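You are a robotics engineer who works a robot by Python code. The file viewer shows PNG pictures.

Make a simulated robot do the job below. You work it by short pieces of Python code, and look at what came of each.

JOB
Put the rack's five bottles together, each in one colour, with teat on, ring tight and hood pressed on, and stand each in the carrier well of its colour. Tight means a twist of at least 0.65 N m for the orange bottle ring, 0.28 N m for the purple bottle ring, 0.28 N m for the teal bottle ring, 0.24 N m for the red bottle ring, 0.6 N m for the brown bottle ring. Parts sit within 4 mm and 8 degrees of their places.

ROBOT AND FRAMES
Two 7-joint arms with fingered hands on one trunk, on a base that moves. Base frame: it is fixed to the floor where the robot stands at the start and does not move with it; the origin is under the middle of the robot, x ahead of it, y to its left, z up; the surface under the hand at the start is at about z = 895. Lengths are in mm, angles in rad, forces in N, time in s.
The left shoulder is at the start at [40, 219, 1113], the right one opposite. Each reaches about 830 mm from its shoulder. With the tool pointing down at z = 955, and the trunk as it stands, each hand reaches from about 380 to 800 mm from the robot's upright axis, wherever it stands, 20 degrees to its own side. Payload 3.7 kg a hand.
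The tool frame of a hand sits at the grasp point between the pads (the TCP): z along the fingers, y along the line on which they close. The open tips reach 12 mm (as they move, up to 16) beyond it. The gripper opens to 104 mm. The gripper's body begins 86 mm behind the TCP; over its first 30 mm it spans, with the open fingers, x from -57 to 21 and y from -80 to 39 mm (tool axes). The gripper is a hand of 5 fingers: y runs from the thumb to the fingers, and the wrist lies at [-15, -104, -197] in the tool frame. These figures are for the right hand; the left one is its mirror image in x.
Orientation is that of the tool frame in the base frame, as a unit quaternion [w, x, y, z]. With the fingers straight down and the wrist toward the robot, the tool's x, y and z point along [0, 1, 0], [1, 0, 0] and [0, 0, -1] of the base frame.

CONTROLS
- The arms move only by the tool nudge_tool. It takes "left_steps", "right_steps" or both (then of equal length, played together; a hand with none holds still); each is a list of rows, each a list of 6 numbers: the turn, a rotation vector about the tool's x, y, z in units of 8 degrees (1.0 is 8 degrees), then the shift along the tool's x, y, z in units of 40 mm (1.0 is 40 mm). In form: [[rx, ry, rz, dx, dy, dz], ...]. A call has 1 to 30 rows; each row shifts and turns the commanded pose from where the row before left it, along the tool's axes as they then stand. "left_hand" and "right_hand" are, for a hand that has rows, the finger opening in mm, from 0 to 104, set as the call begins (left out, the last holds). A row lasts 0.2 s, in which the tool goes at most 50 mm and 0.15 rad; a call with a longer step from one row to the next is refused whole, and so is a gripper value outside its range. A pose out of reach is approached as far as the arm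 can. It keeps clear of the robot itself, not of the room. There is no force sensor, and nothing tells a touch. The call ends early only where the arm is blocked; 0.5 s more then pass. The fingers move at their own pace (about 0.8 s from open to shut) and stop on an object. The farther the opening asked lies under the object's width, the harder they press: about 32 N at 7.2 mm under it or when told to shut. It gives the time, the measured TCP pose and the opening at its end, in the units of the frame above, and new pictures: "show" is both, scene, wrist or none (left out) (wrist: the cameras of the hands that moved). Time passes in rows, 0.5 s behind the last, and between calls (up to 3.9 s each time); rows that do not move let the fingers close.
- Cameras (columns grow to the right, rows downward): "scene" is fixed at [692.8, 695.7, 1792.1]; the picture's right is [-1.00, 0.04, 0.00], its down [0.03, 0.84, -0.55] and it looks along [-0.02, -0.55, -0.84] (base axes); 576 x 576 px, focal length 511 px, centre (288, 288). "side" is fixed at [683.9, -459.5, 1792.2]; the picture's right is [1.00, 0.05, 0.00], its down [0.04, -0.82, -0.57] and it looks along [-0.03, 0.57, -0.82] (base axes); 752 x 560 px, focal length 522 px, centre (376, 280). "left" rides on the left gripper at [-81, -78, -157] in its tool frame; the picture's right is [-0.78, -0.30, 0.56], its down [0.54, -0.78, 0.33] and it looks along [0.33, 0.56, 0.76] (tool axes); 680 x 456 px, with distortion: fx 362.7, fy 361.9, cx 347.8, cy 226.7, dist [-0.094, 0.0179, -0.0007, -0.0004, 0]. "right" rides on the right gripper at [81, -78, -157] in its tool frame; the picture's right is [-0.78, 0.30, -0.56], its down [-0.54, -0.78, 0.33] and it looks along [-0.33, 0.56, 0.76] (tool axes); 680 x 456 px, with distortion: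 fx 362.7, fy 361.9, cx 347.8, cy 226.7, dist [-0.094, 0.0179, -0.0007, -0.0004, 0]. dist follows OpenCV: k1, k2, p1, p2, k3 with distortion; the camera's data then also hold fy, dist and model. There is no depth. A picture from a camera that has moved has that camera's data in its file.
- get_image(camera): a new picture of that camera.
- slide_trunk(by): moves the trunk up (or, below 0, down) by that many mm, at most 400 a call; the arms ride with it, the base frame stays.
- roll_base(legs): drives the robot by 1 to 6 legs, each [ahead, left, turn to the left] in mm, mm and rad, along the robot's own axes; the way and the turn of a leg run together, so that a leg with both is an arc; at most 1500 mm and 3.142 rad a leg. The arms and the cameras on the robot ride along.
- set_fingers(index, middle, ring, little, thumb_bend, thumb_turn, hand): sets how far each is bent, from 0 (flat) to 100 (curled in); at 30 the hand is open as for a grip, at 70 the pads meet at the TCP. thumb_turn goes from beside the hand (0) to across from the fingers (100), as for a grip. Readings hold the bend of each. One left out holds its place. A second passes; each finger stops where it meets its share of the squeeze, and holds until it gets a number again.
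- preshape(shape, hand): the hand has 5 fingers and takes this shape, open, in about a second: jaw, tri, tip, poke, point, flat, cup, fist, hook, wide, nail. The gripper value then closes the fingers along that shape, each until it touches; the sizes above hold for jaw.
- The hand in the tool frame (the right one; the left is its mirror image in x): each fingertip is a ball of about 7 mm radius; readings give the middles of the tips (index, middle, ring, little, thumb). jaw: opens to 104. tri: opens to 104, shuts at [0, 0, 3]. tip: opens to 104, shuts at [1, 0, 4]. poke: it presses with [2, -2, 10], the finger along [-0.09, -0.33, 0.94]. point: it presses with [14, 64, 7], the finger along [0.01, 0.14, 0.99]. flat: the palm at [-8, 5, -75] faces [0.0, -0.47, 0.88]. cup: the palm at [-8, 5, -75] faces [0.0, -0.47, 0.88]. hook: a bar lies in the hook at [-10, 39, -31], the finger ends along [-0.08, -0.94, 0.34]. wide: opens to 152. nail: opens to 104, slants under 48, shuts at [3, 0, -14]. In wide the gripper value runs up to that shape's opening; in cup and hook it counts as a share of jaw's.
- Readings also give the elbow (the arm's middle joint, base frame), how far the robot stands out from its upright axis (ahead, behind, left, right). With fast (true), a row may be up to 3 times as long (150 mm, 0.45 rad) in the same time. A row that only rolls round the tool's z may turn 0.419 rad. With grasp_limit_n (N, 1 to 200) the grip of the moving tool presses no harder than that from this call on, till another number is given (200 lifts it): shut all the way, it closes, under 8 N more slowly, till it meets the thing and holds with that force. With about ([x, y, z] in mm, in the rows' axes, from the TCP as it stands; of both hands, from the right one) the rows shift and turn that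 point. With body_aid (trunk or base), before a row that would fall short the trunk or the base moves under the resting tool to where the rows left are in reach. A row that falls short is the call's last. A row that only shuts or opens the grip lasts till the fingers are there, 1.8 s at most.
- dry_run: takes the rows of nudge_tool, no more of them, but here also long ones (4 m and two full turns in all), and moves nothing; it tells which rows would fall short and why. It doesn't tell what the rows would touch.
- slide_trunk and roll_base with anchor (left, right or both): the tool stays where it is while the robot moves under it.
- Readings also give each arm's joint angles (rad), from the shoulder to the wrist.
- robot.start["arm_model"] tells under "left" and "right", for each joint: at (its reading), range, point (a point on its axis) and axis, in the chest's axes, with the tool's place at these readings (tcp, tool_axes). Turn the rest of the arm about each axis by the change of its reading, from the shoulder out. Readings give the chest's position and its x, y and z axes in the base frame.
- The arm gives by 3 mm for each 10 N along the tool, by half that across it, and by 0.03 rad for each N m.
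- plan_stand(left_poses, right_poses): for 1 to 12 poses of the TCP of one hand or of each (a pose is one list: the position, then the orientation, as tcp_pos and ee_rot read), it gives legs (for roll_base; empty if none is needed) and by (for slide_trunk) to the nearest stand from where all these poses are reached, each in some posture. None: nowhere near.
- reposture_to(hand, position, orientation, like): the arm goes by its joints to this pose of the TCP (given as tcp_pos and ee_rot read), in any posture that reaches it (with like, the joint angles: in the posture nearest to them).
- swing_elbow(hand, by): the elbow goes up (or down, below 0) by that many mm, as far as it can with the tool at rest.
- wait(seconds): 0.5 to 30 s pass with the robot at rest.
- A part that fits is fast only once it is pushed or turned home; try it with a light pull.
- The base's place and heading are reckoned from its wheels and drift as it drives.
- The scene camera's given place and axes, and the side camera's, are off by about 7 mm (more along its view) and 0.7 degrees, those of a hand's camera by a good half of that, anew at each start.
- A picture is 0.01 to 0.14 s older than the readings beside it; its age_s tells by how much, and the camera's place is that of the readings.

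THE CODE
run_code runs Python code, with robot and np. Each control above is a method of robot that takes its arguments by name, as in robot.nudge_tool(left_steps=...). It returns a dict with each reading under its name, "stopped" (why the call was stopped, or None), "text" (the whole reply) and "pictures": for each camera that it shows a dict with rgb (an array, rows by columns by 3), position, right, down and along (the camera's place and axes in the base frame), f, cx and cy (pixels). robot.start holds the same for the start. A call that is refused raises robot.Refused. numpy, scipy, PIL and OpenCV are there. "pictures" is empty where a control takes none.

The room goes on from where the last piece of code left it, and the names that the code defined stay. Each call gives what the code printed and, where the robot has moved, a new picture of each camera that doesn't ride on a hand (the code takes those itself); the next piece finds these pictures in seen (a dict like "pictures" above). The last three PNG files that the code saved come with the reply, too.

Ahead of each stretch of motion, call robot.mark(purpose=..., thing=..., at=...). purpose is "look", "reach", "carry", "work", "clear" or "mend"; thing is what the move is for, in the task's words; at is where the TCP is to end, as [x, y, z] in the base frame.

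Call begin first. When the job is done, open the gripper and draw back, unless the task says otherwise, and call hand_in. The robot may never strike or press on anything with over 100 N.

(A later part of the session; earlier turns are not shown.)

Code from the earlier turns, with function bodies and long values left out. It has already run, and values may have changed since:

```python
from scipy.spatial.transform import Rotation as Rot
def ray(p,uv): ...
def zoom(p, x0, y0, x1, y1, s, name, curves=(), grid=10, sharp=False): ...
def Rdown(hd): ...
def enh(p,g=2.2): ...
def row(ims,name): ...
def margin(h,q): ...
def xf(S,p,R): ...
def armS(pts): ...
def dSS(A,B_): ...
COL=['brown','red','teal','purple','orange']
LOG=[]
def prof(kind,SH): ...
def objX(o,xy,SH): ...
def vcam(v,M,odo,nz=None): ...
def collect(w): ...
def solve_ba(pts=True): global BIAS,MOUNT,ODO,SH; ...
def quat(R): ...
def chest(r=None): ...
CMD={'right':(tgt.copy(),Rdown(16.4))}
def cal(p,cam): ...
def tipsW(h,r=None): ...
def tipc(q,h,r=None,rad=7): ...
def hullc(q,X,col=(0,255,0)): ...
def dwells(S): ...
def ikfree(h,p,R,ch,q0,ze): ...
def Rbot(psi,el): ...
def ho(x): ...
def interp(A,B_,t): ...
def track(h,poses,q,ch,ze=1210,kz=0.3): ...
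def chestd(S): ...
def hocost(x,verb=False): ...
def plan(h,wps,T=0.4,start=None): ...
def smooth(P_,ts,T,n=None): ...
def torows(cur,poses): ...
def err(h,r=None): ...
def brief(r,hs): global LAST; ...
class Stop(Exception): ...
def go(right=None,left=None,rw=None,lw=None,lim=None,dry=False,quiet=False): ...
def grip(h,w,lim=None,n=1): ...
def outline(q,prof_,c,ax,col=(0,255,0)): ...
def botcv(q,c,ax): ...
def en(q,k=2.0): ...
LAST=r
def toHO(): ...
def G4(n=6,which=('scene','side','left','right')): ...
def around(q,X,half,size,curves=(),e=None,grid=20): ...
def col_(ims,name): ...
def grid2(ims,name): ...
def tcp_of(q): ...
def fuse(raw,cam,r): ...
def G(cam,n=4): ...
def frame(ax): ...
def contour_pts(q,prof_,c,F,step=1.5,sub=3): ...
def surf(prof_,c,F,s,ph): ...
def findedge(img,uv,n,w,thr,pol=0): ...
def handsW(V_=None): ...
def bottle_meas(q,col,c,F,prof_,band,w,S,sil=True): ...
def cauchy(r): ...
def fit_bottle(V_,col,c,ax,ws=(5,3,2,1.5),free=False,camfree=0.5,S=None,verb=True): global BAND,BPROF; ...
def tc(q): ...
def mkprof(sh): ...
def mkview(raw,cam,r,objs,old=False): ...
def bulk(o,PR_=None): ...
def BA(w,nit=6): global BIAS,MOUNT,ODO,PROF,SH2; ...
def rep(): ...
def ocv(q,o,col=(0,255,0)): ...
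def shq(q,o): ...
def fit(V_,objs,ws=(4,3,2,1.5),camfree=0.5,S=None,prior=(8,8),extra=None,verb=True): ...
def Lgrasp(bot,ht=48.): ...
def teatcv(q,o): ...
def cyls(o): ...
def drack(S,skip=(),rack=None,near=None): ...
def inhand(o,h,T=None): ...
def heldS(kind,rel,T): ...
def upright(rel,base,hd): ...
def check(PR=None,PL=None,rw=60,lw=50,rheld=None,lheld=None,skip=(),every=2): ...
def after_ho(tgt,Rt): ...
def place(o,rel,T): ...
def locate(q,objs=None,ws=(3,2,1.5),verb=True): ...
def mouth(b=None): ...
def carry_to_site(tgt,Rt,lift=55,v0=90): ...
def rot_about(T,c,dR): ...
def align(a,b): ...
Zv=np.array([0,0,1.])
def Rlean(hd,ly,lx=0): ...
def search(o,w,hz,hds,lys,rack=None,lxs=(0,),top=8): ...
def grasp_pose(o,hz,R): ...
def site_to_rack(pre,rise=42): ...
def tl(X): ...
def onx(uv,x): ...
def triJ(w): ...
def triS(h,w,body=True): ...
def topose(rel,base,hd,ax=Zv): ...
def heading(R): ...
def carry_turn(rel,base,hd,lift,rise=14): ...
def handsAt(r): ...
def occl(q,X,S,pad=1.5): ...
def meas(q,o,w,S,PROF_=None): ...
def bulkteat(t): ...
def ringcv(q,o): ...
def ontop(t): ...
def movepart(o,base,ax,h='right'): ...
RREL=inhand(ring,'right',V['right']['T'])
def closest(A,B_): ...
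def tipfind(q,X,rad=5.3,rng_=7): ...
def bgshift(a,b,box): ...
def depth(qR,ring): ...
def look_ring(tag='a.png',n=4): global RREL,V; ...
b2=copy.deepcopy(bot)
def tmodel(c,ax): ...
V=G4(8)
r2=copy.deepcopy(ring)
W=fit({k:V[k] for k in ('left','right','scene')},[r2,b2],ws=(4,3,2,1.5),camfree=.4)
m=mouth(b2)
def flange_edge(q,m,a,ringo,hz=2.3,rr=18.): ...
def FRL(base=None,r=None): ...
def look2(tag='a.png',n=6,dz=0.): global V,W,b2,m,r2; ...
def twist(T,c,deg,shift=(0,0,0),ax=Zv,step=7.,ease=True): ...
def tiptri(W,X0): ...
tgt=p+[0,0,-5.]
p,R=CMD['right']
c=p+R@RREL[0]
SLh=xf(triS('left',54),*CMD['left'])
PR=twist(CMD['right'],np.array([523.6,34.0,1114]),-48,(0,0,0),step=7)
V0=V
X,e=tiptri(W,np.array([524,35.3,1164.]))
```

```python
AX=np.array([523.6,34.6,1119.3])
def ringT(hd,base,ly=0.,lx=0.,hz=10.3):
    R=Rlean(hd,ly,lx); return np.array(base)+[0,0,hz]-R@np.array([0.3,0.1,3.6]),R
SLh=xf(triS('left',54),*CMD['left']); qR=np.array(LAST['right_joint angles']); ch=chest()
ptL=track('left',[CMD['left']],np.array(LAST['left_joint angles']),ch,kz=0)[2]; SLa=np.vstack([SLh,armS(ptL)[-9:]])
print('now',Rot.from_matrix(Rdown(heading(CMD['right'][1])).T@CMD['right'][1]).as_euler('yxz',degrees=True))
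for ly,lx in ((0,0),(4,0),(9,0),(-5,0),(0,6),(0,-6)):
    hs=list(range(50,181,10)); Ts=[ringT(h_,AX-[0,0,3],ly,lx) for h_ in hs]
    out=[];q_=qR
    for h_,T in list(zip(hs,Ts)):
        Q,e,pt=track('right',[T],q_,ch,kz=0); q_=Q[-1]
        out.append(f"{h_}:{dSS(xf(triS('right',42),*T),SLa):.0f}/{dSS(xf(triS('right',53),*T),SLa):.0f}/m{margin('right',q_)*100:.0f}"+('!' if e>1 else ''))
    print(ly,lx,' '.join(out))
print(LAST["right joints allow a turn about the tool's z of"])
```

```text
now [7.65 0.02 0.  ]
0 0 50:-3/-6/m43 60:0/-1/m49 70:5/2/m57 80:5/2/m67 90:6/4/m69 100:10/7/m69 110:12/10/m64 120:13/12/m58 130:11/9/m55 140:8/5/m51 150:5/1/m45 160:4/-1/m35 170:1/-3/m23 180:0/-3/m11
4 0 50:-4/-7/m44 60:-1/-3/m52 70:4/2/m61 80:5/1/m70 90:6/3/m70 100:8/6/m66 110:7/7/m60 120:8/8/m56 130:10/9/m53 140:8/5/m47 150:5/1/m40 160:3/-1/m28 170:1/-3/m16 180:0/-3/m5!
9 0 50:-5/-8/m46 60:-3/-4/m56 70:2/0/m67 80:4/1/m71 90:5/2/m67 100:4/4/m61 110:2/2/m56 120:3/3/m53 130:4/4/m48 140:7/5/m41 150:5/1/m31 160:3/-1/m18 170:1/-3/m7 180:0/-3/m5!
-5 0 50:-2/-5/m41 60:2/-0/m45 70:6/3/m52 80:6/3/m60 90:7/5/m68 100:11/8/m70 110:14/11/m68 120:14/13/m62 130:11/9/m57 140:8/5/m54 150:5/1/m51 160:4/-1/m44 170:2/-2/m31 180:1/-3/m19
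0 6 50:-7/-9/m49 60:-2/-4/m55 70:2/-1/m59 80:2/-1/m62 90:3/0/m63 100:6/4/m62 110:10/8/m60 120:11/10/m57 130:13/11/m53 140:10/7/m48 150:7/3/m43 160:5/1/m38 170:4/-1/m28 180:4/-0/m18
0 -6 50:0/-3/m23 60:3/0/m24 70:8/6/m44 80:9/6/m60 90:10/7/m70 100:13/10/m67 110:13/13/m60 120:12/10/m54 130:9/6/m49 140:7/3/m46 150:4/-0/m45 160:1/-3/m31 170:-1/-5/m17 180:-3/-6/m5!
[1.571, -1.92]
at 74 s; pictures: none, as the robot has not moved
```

```python
for hd in (60,70,80,150,160,170):
  for hz in (10.3,12.5):
    T=ringT(hd,AX-[0,0,3],-3,0,hz); o=[]
    for w in (42,49):
        A=xf(triS('right',w),*T); d,i,j=closest(A,SLa); o.append((round(d,1),i//15,i%15,j//15,j%15))
    print(hd,hz,o)
for w in (36,42,46,50,54): print(w,[F[-1].round(1) for F in triJ(w)])
for r in LOG[-60:]:
    if r.get('right_shape')=='tri': pass
print([ (r['t'],r['right_grip_width'],r['right_fingertips'][0][1],r['right_fingertips'][4][1]) for r in LOG[-22:]])
```

```text
60 10.3 [(np.float64(1.3), np.int64(1), np.int64(8), np.int64(5), np.int64(1)), (np.float64(0.2), np.int64(1), np.int64(8), np.int64(5), np.int64(1))]
60 12.5 [(np.float64(1.9), np.int64(1), np.int64(8), np.int64(5), np.int64(1)), (np.float64(0.4), np.int64(1), np.int64(9), np.int64(5), np.int64(1))]
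70 10.3 [(np.float64(6.1), np.int64(1), np.int64(9), np.int64(2), np.int64(1)), (np.float64(3.8), np.int64(1), np.int64(9), np.int64(2), np.int64(1))]
70 12.5 [(np.float64(7.0), np.int64(1), np.int64(9), np.int64(2), np.int64(1)), (np.float64(4.7), np.int64(1), np.int64(9), np.int64(2), np.int64(1))]
80 10.3 [(np.float64(5.9), np.int64(1), np.int64(9), np.int64(2), np.int64(1)), (np.float64(3.7), np.int64(1), np.int64(9), np.int64(2), np.int64(1))]
80 12.5 [(np.float64(6.7), np.int64(1), np.int64(9), np.int64(2), np.int64(1)), (np.float64(4.7), np.int64(1), np.int64(9), np.int64(2), np.int64(1))]
150 10.3 [(np.float64(5.2), np.int64(2), np.int64(14), np.int64(0), np.int64(3)), (np.float64(2.7), np.int64(2), np.int64(14), np.int64(0), np.int64(3))]
150 12.5 [(np.float64(6.2), np.int64(2), np.int64(14), np.int64(0), np.int64(3)), (np.float64(3.8), np.int64(2), np.int64(14), np.int64(0), np.int64(3))]
160 10.3 [(np.float64(3.7), np.int64(2), np.int64(14), np.int64(0), np.int64(3)), (np.float64(0.7), np.int64(2), np.int64(14), np.int64(0), np.int64(3))]
160 12.5 [(np.float64(4.7), np.int64(2), np.int64(13), np.int64(0), np.int64(2)), (np.float64(1.9), np.int64(2), np.int64(14), np.int64(0), np.int64(3))]
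170 10.3 [(np.float64(1.5), np.int64(2), np.int64(12), np.int64(0), np.int64(2)), (np.float64(-0.9), np.int64(2), np.int64(13), np.int64(0), np.int64(2))]
170 12.5 [(np.float64(2.8), np.int64(2), np.int64(12), np.int64(0), np.int64(2)), (np.float64(0.1), np.int64(2), np.int64(13), np.int64(0), np.int64(2))]
36 [array([ 8.8, 24.2,  4.1]), array([-8.8, 24.7,  3.8]), array([  0.2, -25.5,   3.4])]
42 [array([ 8.7, 27.3,  4.1]), array([-8.8, 27.8,  3.9]), array([  0.2, -28.5,   3.3])]
46 [array([ 8.6, 29.3,  4. ]), array([-8.8, 29.9,  4. ]), array([  0.2, -30.5,   3.2])]
50 [array([ 8.6, 31.3,  4. ]), array([-8.8, 32.1,  4. ]), array([  0.2, -32.5,   3.2])]
54 [array([ 8.5, 33.3,  3.9]), array([-8.8, 34.2,  4.1]), array([  0.2, -34.5,   3.1])]
[(38.3, 19.4, 15.4, -14.9), (42.3, 19.1, 15.4, -14.9), (43.9, 18.9, 15.4, -14.7), (44.8, 18.9, 15.4, -15.6), (46.1, 36.5, 24.3, -24.9), (50.9, 48.4, 30.1, -31.5), (52.8, 48.4, 30.1, -31.5), (53.9, 36.4, 24.9, -26.0), (55.2, 34.4, 25.6, -26.0), (61.6, 33.5, 25.6, -24.5), (63.3, 33.5, 25.6, -24.5), (65.1, 33.9, 25.6, -25.2), (65.1, 33.9, 25.6, -25.2), (65.1, 33.9, 25.6, -25.2), (66.0, 33.6, 25.6, -25.2), (67.2, 33.6, 25.6, -25.2), (68.5, 34.4, 25.0, -24.6), (69.8, 34.4, 26.6, -24.6), (71.1, 34.4, 26.6, -24.6), (72.3, 34.5, 26.6, -24.6), (74.3, 34.5, 24.7, -24.6), (74.3, 34.5, 24.7, -24.6)]
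at 74 s; pictures: none, as the robot has not moved
```

```python
def swing(T0,T1,hd0,hd1,step=8.2):
    """from T0 to T1 turning about the vertical; position and lean blend"""
    n=int(np.ceil(abs(hd1-hd0)/step))+1; w=np.ones(n); w[0]=w[-1]=.5; out=[]
    L0=Rdown(hd0).T@T0[1]; L1=Rdown(hd1).T@T1[1]
    for s in np.cumsum(w)/w.sum():
        s2=min(1,s*2.2); L=L0@Rot.from_rotvec(Rot.from_matrix(L0.T@L1).as_rotvec()*s2).as_matrix()
        out.append((T0[0]+(T1[0]-T0[0])*s2,Rdown(hd0+(hd1-hd0)*s)@L))
    out[-1]=T1; return out
HZ=11.5
AX=np.array([523.4,34.4,1120.0])
T1=ringT(156,AX,0,0,HZ); p,R=CMD['right']; T0=(p+[0,0,3.5],R)
PR=[T0,T0]+swing(T0,T1,heading(R),156,step=8.0)
print([round(dSS(xf(triS('right',49),*T),SLa)) for T in PR], max(np.linalg.norm(r_[:3])*8 for r_ in torows(CMD['right'],PR)))
robot.mark(purpose='reach',thing='brown bottle ring',at=T1[0].tolist())
go(right=PR,rw=49)
def look3(tag='a.png',n=6,views=('left','right','scene','side')):
    global V,W,m
    V=G4(n,views); r2['prior']=(3,3); b2['prior']=(3,3)
    W=fit(V,[r2,b2],ws=(3,2,1.5),camfree=.4,verb=False); m=mouth(b2); a=b2['F'][:,2]
    print('mouth',m.round(1),'ax',a.round(3),'| ring',r2['c'].round(1),'ax',r2['F'][:,2].round(3),'| ring-mouth',(align(Zv,a).T@(r2['c']-m)).round(1))
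    dp,off,uv=depth2(W['right'],r2); print('depth',round(dp,2),'miss',off.round(1),'tip px',uv.round(2))
    if tag: row([around(W['left'],m+[0,0,-20],48,700,ocv(W['left'],r2,(255,0,255)),e=1.6),around(W['right'],m+[0,0,0],40,700,ringcv(W['right'],r2),e=1.0)],tag)
def depth2(qR,ring):
    a=ring['F'][:,2]; uv=tipfind(qR,ring['c']+a*47,rad=5.6,rng_=9); d=ray(qR,uv); A=np.c_[a,-d]; t=np.linalg.lstsq(A,qR['position']-ring['c'],rcond=None)[0]
    return t[0]-33.3,ring['c']+a*t[0]-(qR['position']+d*t[1]),uv
Vprev=V; print('before',depth2(W['right'],r2))
look3()
```

```text
[5, 5, 5, 7, 9, 12, 15, 16, 13, 10, 7, 5, 4] 7.984326684162608
t77.4 R tcp [523.6, 34.6, 1134.9] err [-0.  -0.  -0.2] mrad [ 4.  5. -6.] w 49.5 q [ 1.74  0.01 -1.46  1.16  2.33 -1.63 -1.38] el [ 513. -268. 1284.] z1228.5 
before (np.float64(12.841624625954402), array([ 0.34, -0.4 , -0.02]), array([373.75, 270.46]))
mouth [ 523.8   34.7 1131.3] ax [ 0.03 -0.01  1.  ] | ring [ 523.3   35.3 1120.4] ax [ 0.05 -0.01  1.  ] | ring-mouth [ -0.2   0.5 -11. ]
depth 12.44 miss [ 0.6  0.2 -0. ] tip px [380.72 282.7 ]
at 77 s; pictures: scene, side, a.png
```

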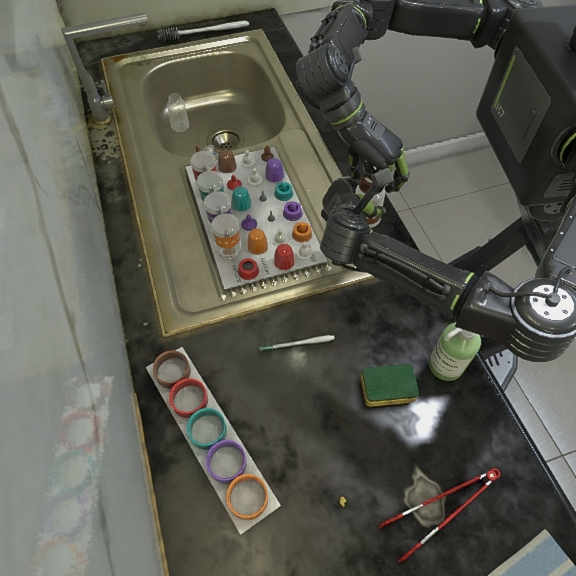

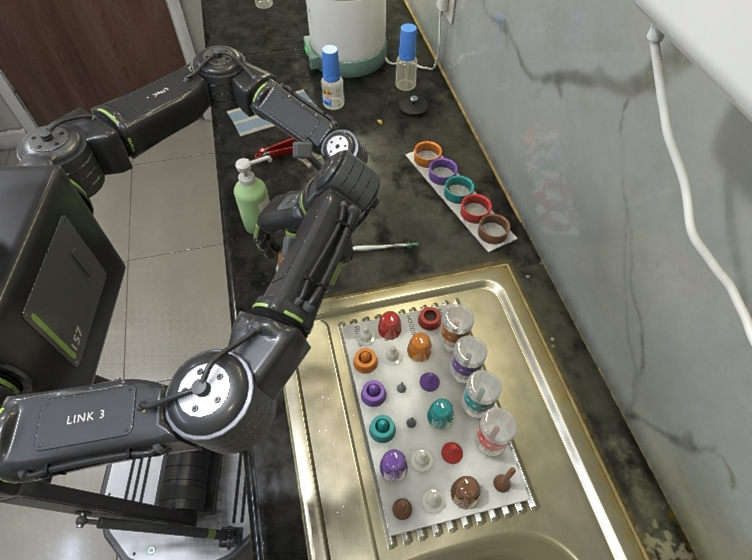

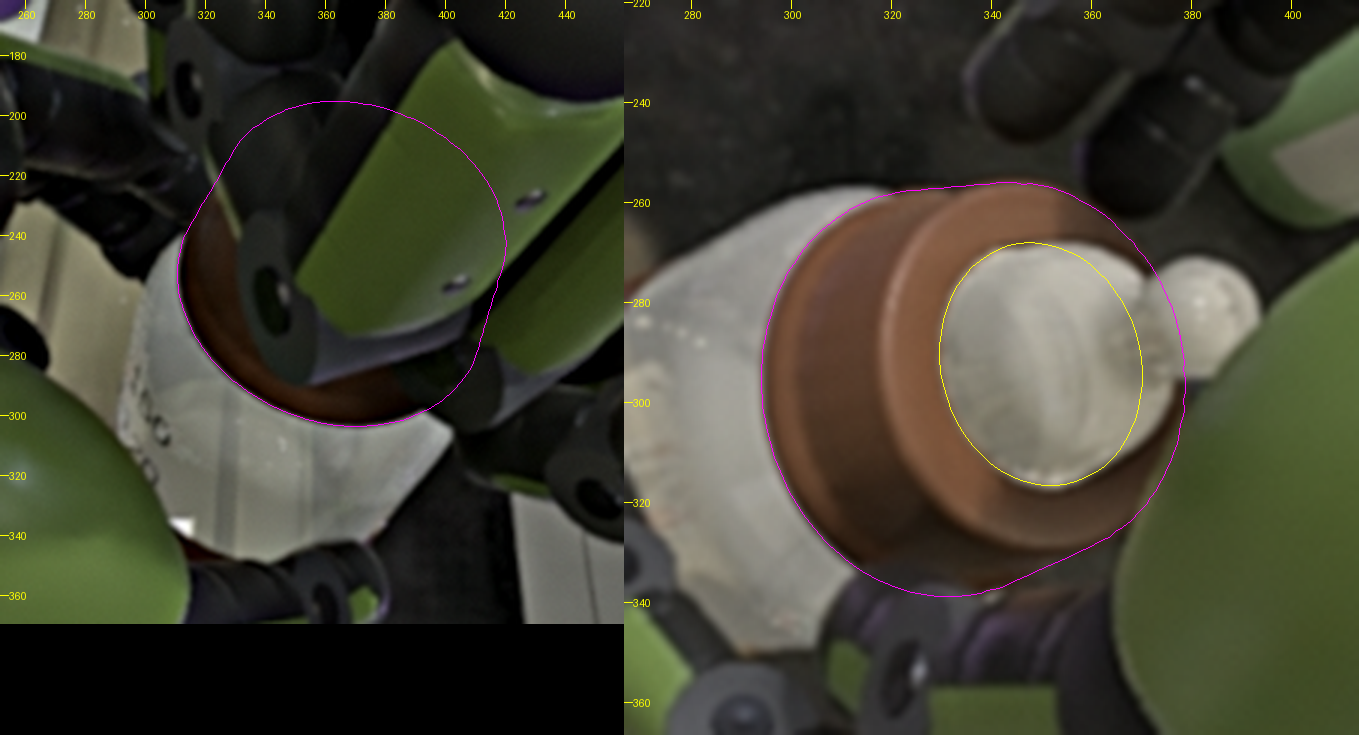

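```python
def stroke(deg,dz=-2.,lim=18,w=25,close=True,step=8.0):
    T=CMD['right']; c=T[0]+T[1]@np.array([0.3,0.1,3.6]); PR=twist(T,c,-deg,(0,0,0),step=step); n=len(PR)
    PR=[(p+[0,0,dz*min(1,.5+.5*(i+1)/n)],R) for i,(p,R) in enumerate(PR)]
    robot.mark(purpose='work',thing=COL+' bottle ring',at=PR[-1][0].tolist())
    if close: grip('right',w,lim)
    global VS; VS=G4(6,('left','right'))
    go(right=PR,lim=None if close else lim); brief(LAST,['left'])
COL='brown'
stroke(86)
look3()
print('R ring',bgshift(VS['right'],V['right'],(300,262,335,315)),'tip',bgshift(VS['right'],V['right'],(368,268,388,288)))
print('L bg',bgshift(VS['left'],V['left'],(0,0,150,140)),bgshift(VS['left'],V['left'],(430,380,680,456)))
row([zoom(enh(v['left'],1.4),270,240,430,400,4,None,[],grid=20) for v in (VS,V)],'b.png')
row([zoom(v['right'],260,230,420,360,4,None,[],grid=20) for v in (VS,V)],'c.png')
```

```text
t78.5 R tcp [524.1, 34.8, 1134.7] err [ 0.5  0.2 -0.4] mrad [1. 3. 3.] w 35.6 q [ 1.74  0.01 -1.46  1.15  2.33 -1.64 -1.39] el [ 516. -264. 1286.] z1228.5 
   tips [8.8, 24.3, 4.1] [-9.2, 25.0, 4.4] [-0.2, -24.4, 3.5] [57.0, 56.0, 99.0, 100.0, 56.0, 100.0]
t81.4 R tcp [524.8, 33.9, 1134.6] err [ 1.2 -0.3  1.5] mrad [0. 0. 1.] w 34.6 q [ 2.22  0.26 -1.93  1.87  1.88 -0.65  0.44] el [ 460. -352. 1410.] z1226.1 
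t81.4 L tcp [523.0, 36.9, 1079.4] err [-0.4  0.3  0.2] mrad [ 2.  2. -1.] w 42.3 q [ 1.52  0.89 -1.61  1.66  2.55 -1.13 -0.26] el [ 352.  378. 1217.] z1226.1 
mouth [ 524.3   34.9 1131.2] ax [ 0.03 -0.01  1.  ] | ring [ 524.4   35.1 1119.6] ax [ 0.02 -0.02  1.  ] | ring-mouth [  0.4   0.1 -11.6]
depth 13.08 miss [ 0.2 -0.6 -0. ] tip px [383.6  277.47]
R ring [-0.26  0.66  0.88] tip [0.99 0.84 0.95]
L bg [-0.8  -1.91  1.  ] [-0.4  -1.44  1.  ]
at 81 s; pictures: scene, side, a.png, b.png, c.png
```

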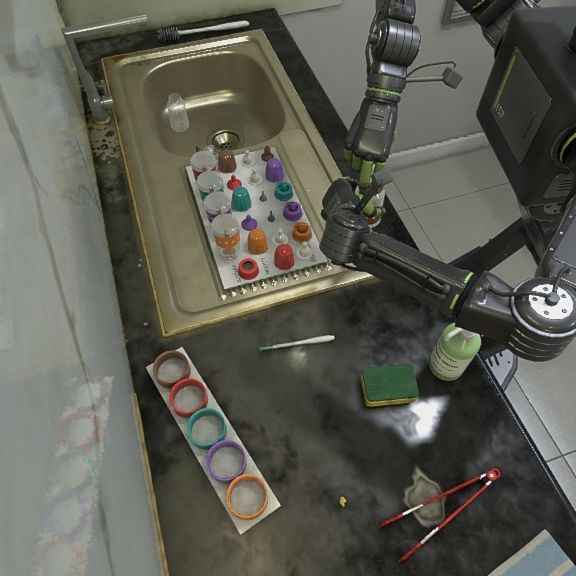

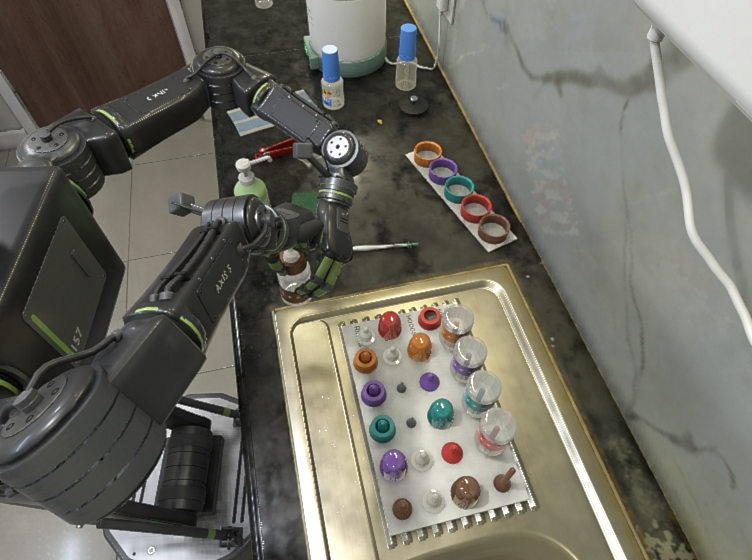

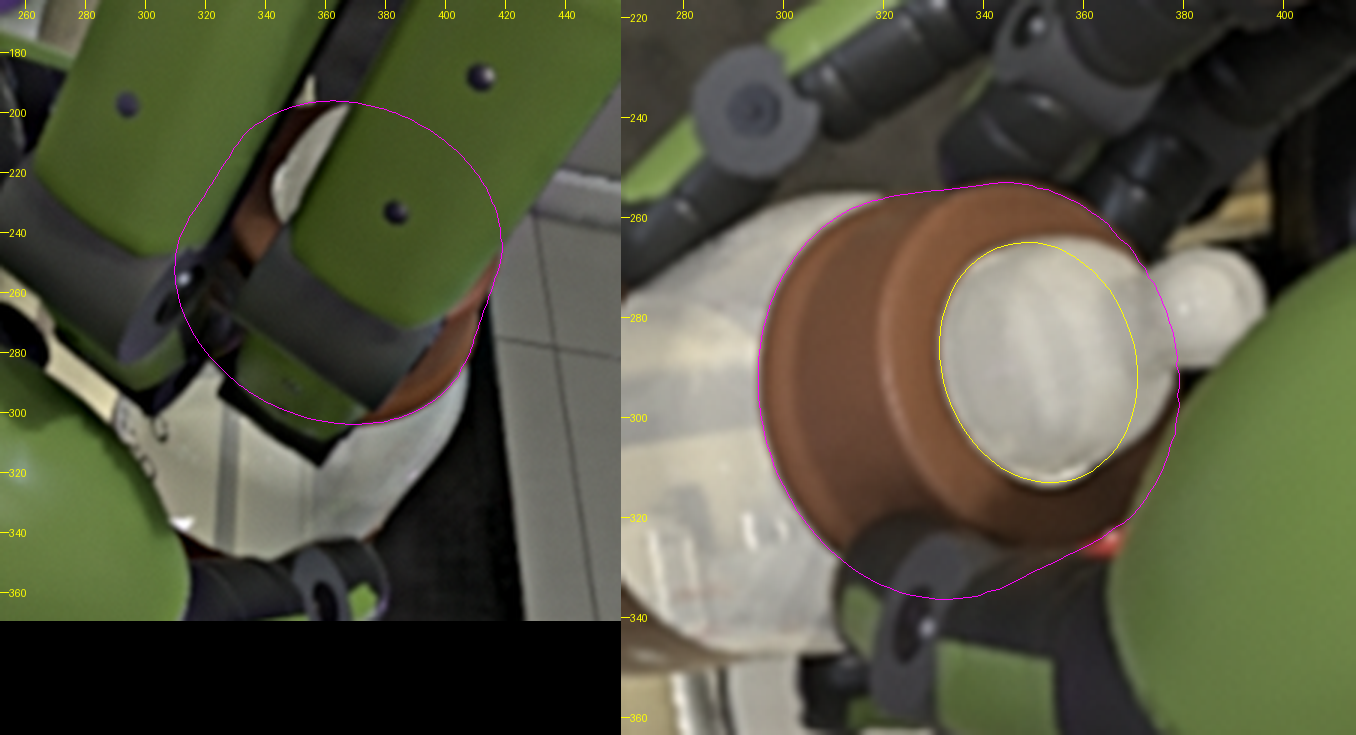

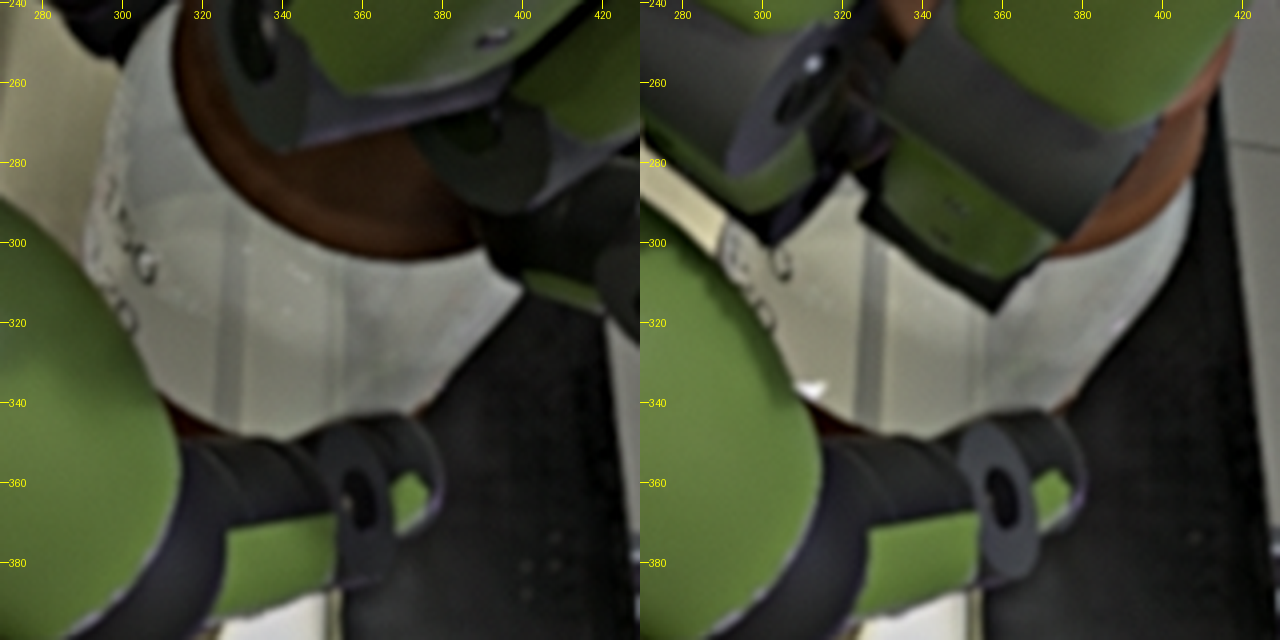

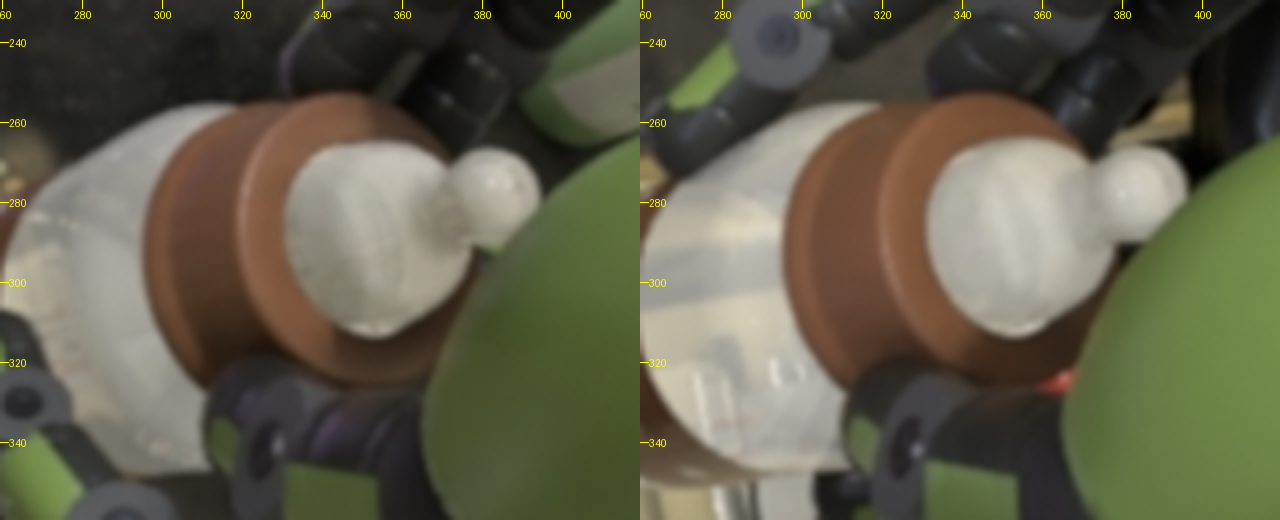

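```python
def regrip(hd=156,zb=None,up=1.5,w=49):
    p,R=CMD['right']; T0=(p+[0,0,up],R); T1=ringT(hd,np.r_[AX[:2],zb if zb is not None else AX[2]],0,0,HZ)
    robot.mark(purpose='reach',thing=COL+' bottle ring',at=T1[0].tolist())
    go(right=[T0]*2+swing(T0,T1,heading(R),hd,step=8.2),rw=w)
def sig():
    print('R tip',bgshift(VS['right'],V['right'],(368,268,388,288)),'L bg',bgshift(VS['left'],V['left'],(0,0,150,140)),bgshift(VS['left'],V['left'],(430,380,680,456)),'text',bgshift(VS['left'],V['left'],(296,303,312,324)))
    print('   tips R',[LAST['right_fingertips'][i] for i in(0,1,4)],'L',[LAST['left_fingertips'][i] for i in(0,1,4)])
    row([zoom(enh(v['left'],1.4),270,240,430,400,3,None,[],grid=20) for v in (VS,V)]+[zoom(v['right'],270,230,410,360,3,None,[],grid=20) for v in (VS,V)],'b.png')
AX=np.array([523.5,34.7,1119.4])
regrip(); stroke(86); look3(None); sig()
```

```text
t84.7 R tcp [524.0, 35.3, 1136.9] err [0.3 0.4 2.4] mrad [-3.  5. -1.] w 49.3 q [ 1.75  0.   -1.47  1.15  2.34 -1.64 -1.38] el [ 518. -264. 1284.] z1225.7 
t85.8 R tcp [522.6, 35.2, 1136.4] err [-1.1  0.3  1.9] mrad [-3.  1. -3.] w 35.1 q [ 1.75  0.01 -1.47  1.15  2.34 -1.64 -1.38] el [ 518. -264. 1284.] z1225.7 
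   tips [8.4, 24.0, 2.4] [-9.1, 24.7, 4.8] [-0.3, -25.8, 3.3] [57.0, 56.0, 99.0, 100.0, 56.0, 100.0]
t88.6 R tcp [521.8, 36.0, 1134.9] err [-1.9  1.5  2.4] mrad [ 2.  2. -3.] w 34.6 q [ 2.23  0.25 -1.94  1.87  1.87 -0.65  0.46] el [ 463. -348. 1413.] z1227.4 
t88.6 L tcp [523.6, 36.6, 1079.8] err [ 0.2 -0.   0.6] mrad [0. 1. 0.] w 42.1 q [ 1.52  0.89 -1.61  1.66  2.55 -1.12 -0.26] el [ 350.  377. 1215.] z1227.4 
mouth [ 523.1   36.2 1130.5] ax [0.02 0.   1.  ] | ring [ 523.4   36.2 1118. ] ax [ 0.01 -0.01  1.  ] | ring-mouth [  0.5   0.  -12.5]
depth 14.39 miss [ 0.4 -0.9 -0. ] tip px [383.04 276.53]
R tip [-1.11 -1.92  0.92] L bg [-0.16 -1.45  0.99] [ 0.1  -1.35  1.  ] text [-0.79  0.26  0.84]
   tips R [[9.0, 24.0, 3.5], [-7.9, 25.5, 3.7], [0.8, -24.0, 2.4]] L [[-9.5, 30.6, 3.6], [8.7, 30.6, 3.8], [-0.2, -31.7, 3.0]]
at 89 s; pictures: scene, side, b.png
```

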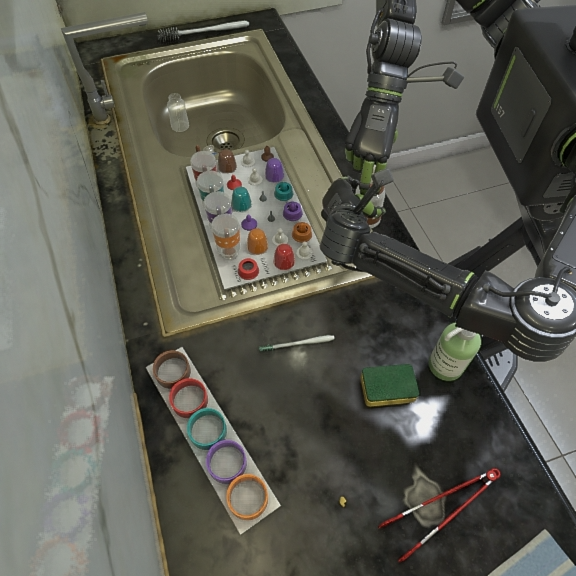

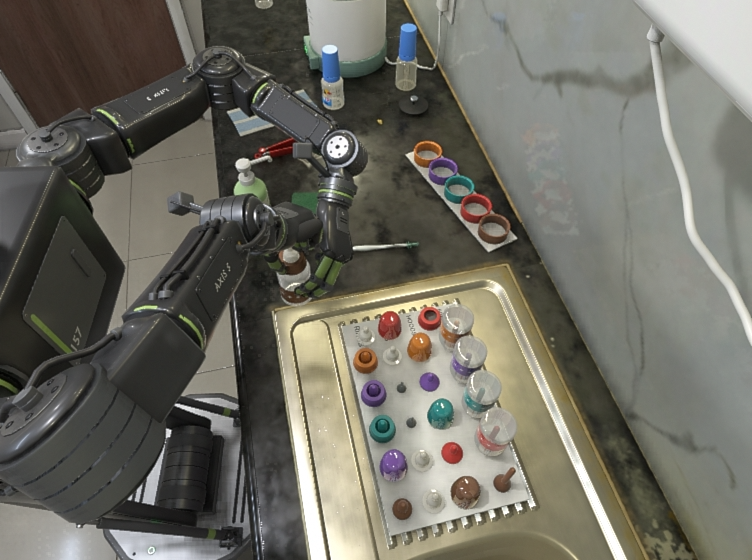

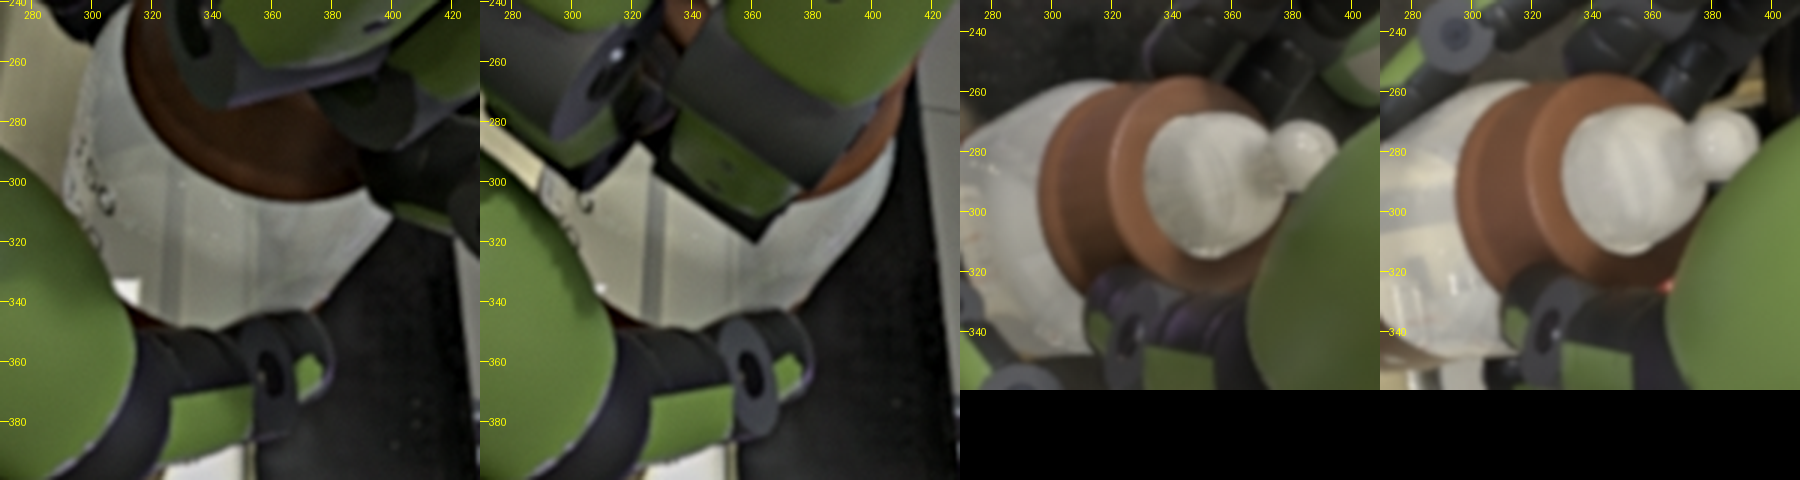

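```python
AX=np.array([523.7,34.9,1118.0])
regrip(); stroke(86); look3(None); sig()
```

```text
t91.9 R tcp [523.7, 36.5, 1135.2] err [-0.2  1.4  2.1] mrad [ 1.  3. -1.] w 50.4 q [ 1.75  0.   -1.48  1.15  2.34 -1.62 -1.39] el [ 512. -264. 1284.] z1226.3 
t93.0 R tcp [523.6, 36.5, 1135.3] err [-0.3  1.4  2.2] mrad [ 2.  1. -1.] w 36.1 q [ 1.75  0.01 -1.48  1.15  2.34 -1.62 -1.39] el [ 512. -264. 1286.] z1226.3 
   tips [9.0, 24.2, 4.1] [-9.5, 24.7, 2.9] [0.4, -26.1, 3.0] [57.0, 57.0, 98.0, 99.0, 56.0, 100.0]
t95.8 R tcp [523.2, 36.4, 1131.8] err [-0.7  1.7  0.7] mrad [ 4. -3. -3.] w 34.5 q [ 2.23  0.25 -1.95  1.87  1.87 -0.63  0.46] el [ 462. -346. 1415.] z1226.6 
t95.8 L tcp [524.5, 36.1, 1080.4] err [ 1.1 -0.5  1.2] mrad [ 2.  2. -1.] w 42.1 q [ 1.52  0.89 -1.61  1.66  2.55 -1.13 -0.26] el [ 350.  378. 1217.] z1226.6 
mouth [ 523.8   36.5 1131.7] ax [ 0.03 -0.    1.  ] | ring [ 523.9   36.4 1118.3] ax [ 0.01 -0.01  1.  ] | ring-mouth [  0.4  -0.1 -13.4]
depth 15.09 miss [ 0.5 -1.2 -0. ] tip px [386.42 274.61]
R tip [ 0.79 -0.51  0.84] L bg [-0.18 -1.34  0.99] [-0.16 -1.41  1.  ] text [-1.61  2.51  0.73]
   tips R [[9.0, 24.2, 4.1], [-9.5, 24.3, 4.5], [-1.0, -26.4, 3.0]] L [[-9.5, 30.6, 3.6], [8.7, 30.6, 3.8], [-1.0, -31.3, 3.1]]
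at 96 s; pictures: scene, side, b.png
```

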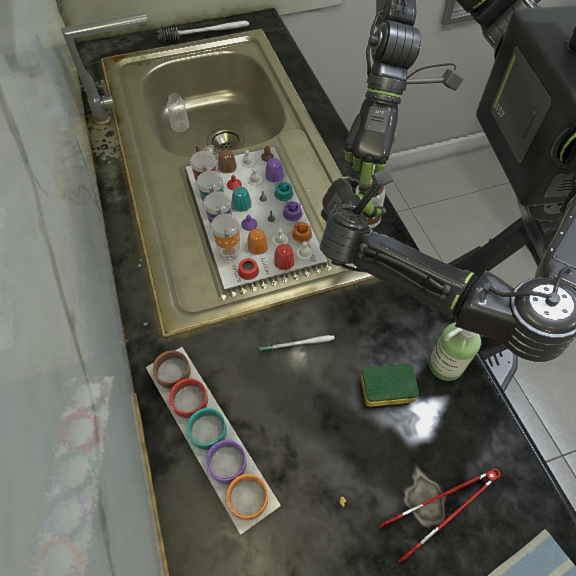

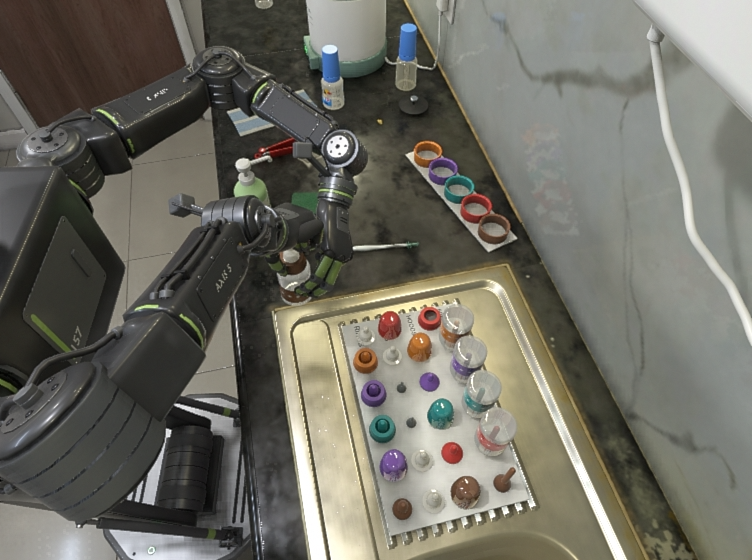

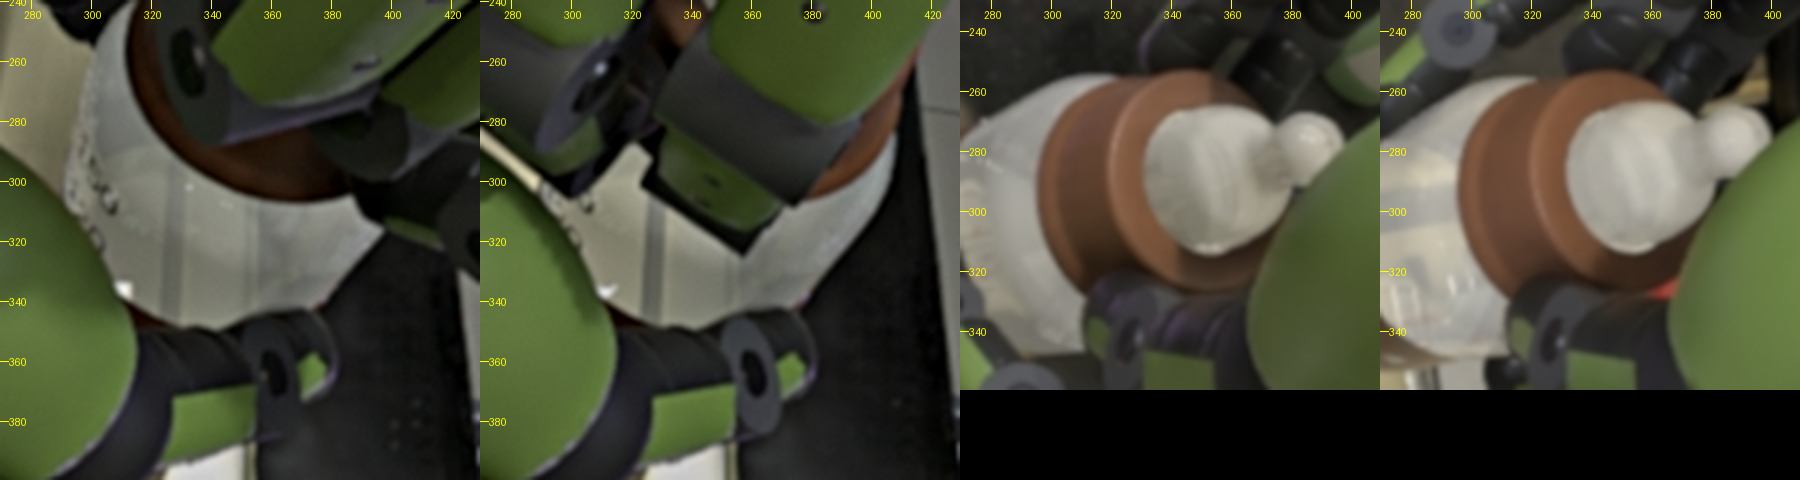

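```python
AX=np.array([523.7,34.9,1117.2])
regrip(); stroke(86); look3(None); sig()
```

```text
t99.0 R tcp [524.4, 35.8, 1133.7] err [0.5 0.7 1.4] mrad [ 5.  3. -4.] w 49.5 q [ 1.76  0.01 -1.5   1.15  2.36 -1.61 -1.4 ] el [ 512. -266. 1292.] z1225.5 
t100.1 R tcp [524.8, 36.2, 1133.4] err [0.9 1.1 1.1] mrad [ 4.  5. -4.] w 34.5 q [ 1.76  0.01 -1.5   1.14  2.36 -1.62 -1.4 ] el [ 513. -264. 1287.] z1225.6 
   tips [9.9, 24.2, 4.2] [-8.7, 24.9, 3.7] [0.1, -26.0, 3.3] [57.0, 57.0, 98.0, 100.0, 56.0, 100.0]
t102.8 R tcp [522.8, 37.8, 1131.9] err [-1.1  3.1  1.6] mrad [-4.  3. -1.] w 33.6 q [ 2.24  0.24 -1.96  1.86  1.89 -0.63  0.44] el [ 461. -345. 1417.] z1228.7 
t102.8 L tcp [524.2, 36.5, 1080.3] err [ 0.8 -0.1  1.1] mrad [0. 1. 0.] w 42.0 q [ 1.52  0.89 -1.61  1.66  2.55 -1.12 -0.26] el [ 351.  379. 1219.] z1228.7 
mouth [ 523.5   37.  1131.1] ax [0.02 0.   1.  ] | ring [ 523.6   36.8 1116.9] ax [ 0.01 -0.    1.  ] | ring-mouth [  0.4  -0.2 -14.2]
depth 15.45 miss [ 0.7 -1.4 -0. ] tip px [384.48 275.76]
R tip [-1.74 -0.88  0.9 ] L bg [-0.41 -1.13  0.99] [-0.02 -1.05  1.  ] text [-8.39  8.08  0.84]
   tips R [[10.1, 24.8, 3.9], [-8.4, 23.8, 3.5], [1.1, -26.1, 3.3]] L [[-9.4, 30.0, 3.9], [8.7, 30.6, 3.8], [0.4, -32.1, 3.2]]
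at 103 s; pictures: scene, side, b.png
```

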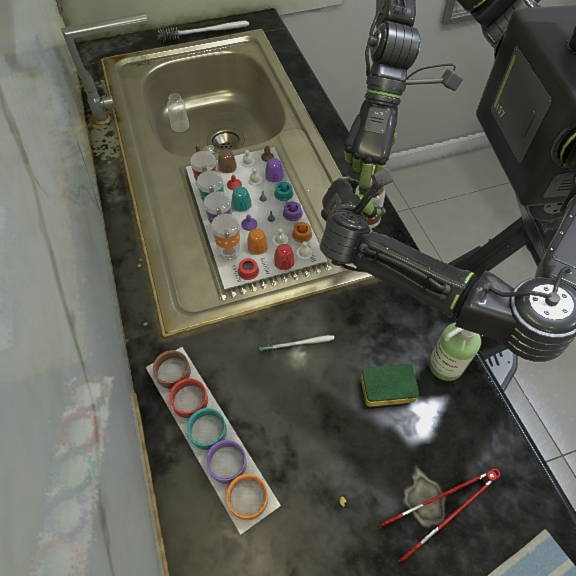

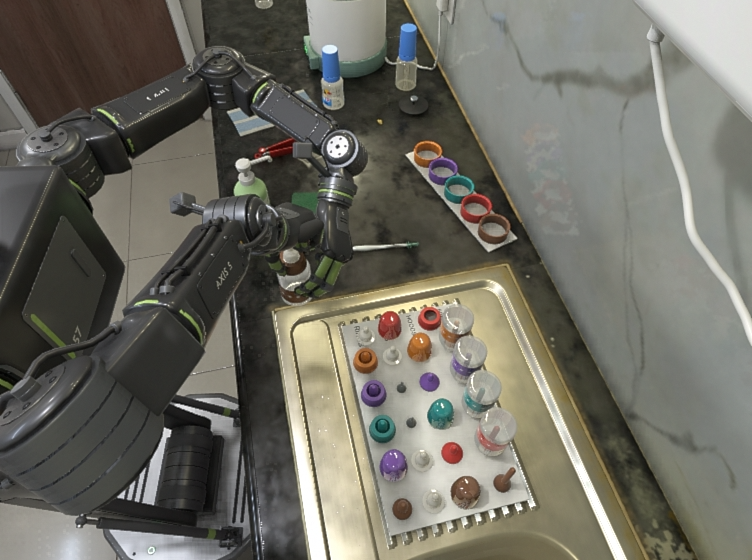

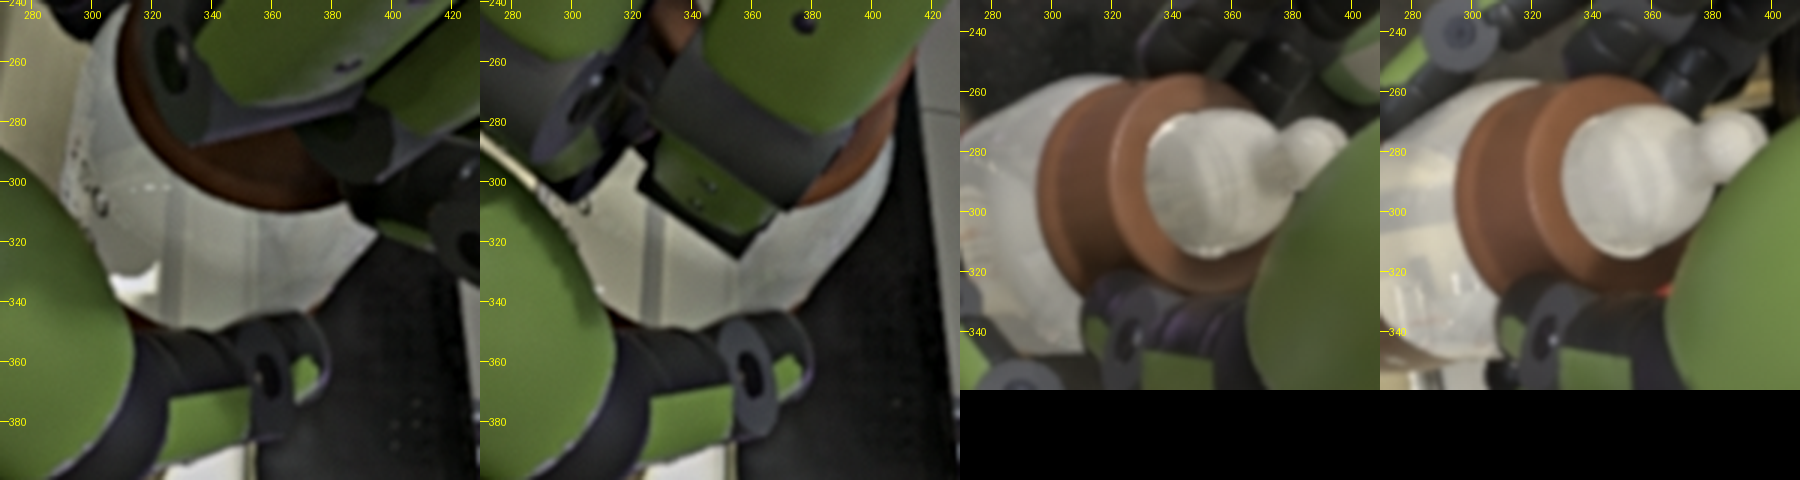

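```python
AX=np.array([523.7,34.7,1116.4])
regrip(); stroke(86); look3(None); sig()
```

```text
t106.1 R tcp [523.1, 37.7, 1131.9] err [-0.8  2.8  0.4] mrad [ 6.  2. -1.] w 49.9 q [ 1.74  0.01 -1.48  1.16  2.33 -1.62 -1.4 ] el [ 516. -265. 1286.] z1229.8 
t107.2 R tcp [523.6, 37.7, 1131.5] err [-0.3  2.8  0. ] mrad [ 3.  2. -1.] w 36.5 q [ 1.74  0.01 -1.48  1.16  2.33 -1.62 -1.39] el [ 516. -265. 1286.] z1229.8 
   tips [8.6, 24.4, 3.7] [-9.5, 25.3, 3.4] [-0.2, -25.8, 2.8] [57.0, 57.0, 98.0, 99.0, 57.0, 100.0]
t110.0 R tcp [522.5, 38.1, 1130.4] err [-1.4  3.6  0.9] mrad [10.  0. 22.] w 33.0 q [ 2.24  0.24 -1.96  1.87  1.9  -0.61  0.42] el [ 460. -351. 1413.] z1227.1 
t110.0 L tcp [523.4, 35.9, 1079.5] err [-0.  -0.7  0.3] mrad [  1.   5. -20.] w 42.1 q [ 1.52  0.88 -1.61  1.64  2.56 -1.15 -0.27] el [ 353.  372. 1219.] z1227.1 
mouth [ 527.8   38.7 1130.4] ax [0.03 0.03 1.  ] | ring [ 524.9   37.4 1114.3] ax [-0.01  0.01  1.  ] | ring-mouth [ -2.4  -0.8 -16.3]
depth 7.34 miss [ 0.5 -1.   0. ] tip px [375.64 279.26]
R tip [nan nan nan] L bg [-7.81 -0.99  0.98] [-2.86 -5.26  0.99] text [nan nan nan]
   tips R [[9.1, 21.2, 3.6], [-6.8, 26.5, 4.5], [-6.4, -23.9, 1.8]] L [[-8.1, 29.6, 3.9], [9.1, 32.4, 4.3], [1.8, -29.6, 2.3]]
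at 110 s; pictures: scene, side, b.png
```

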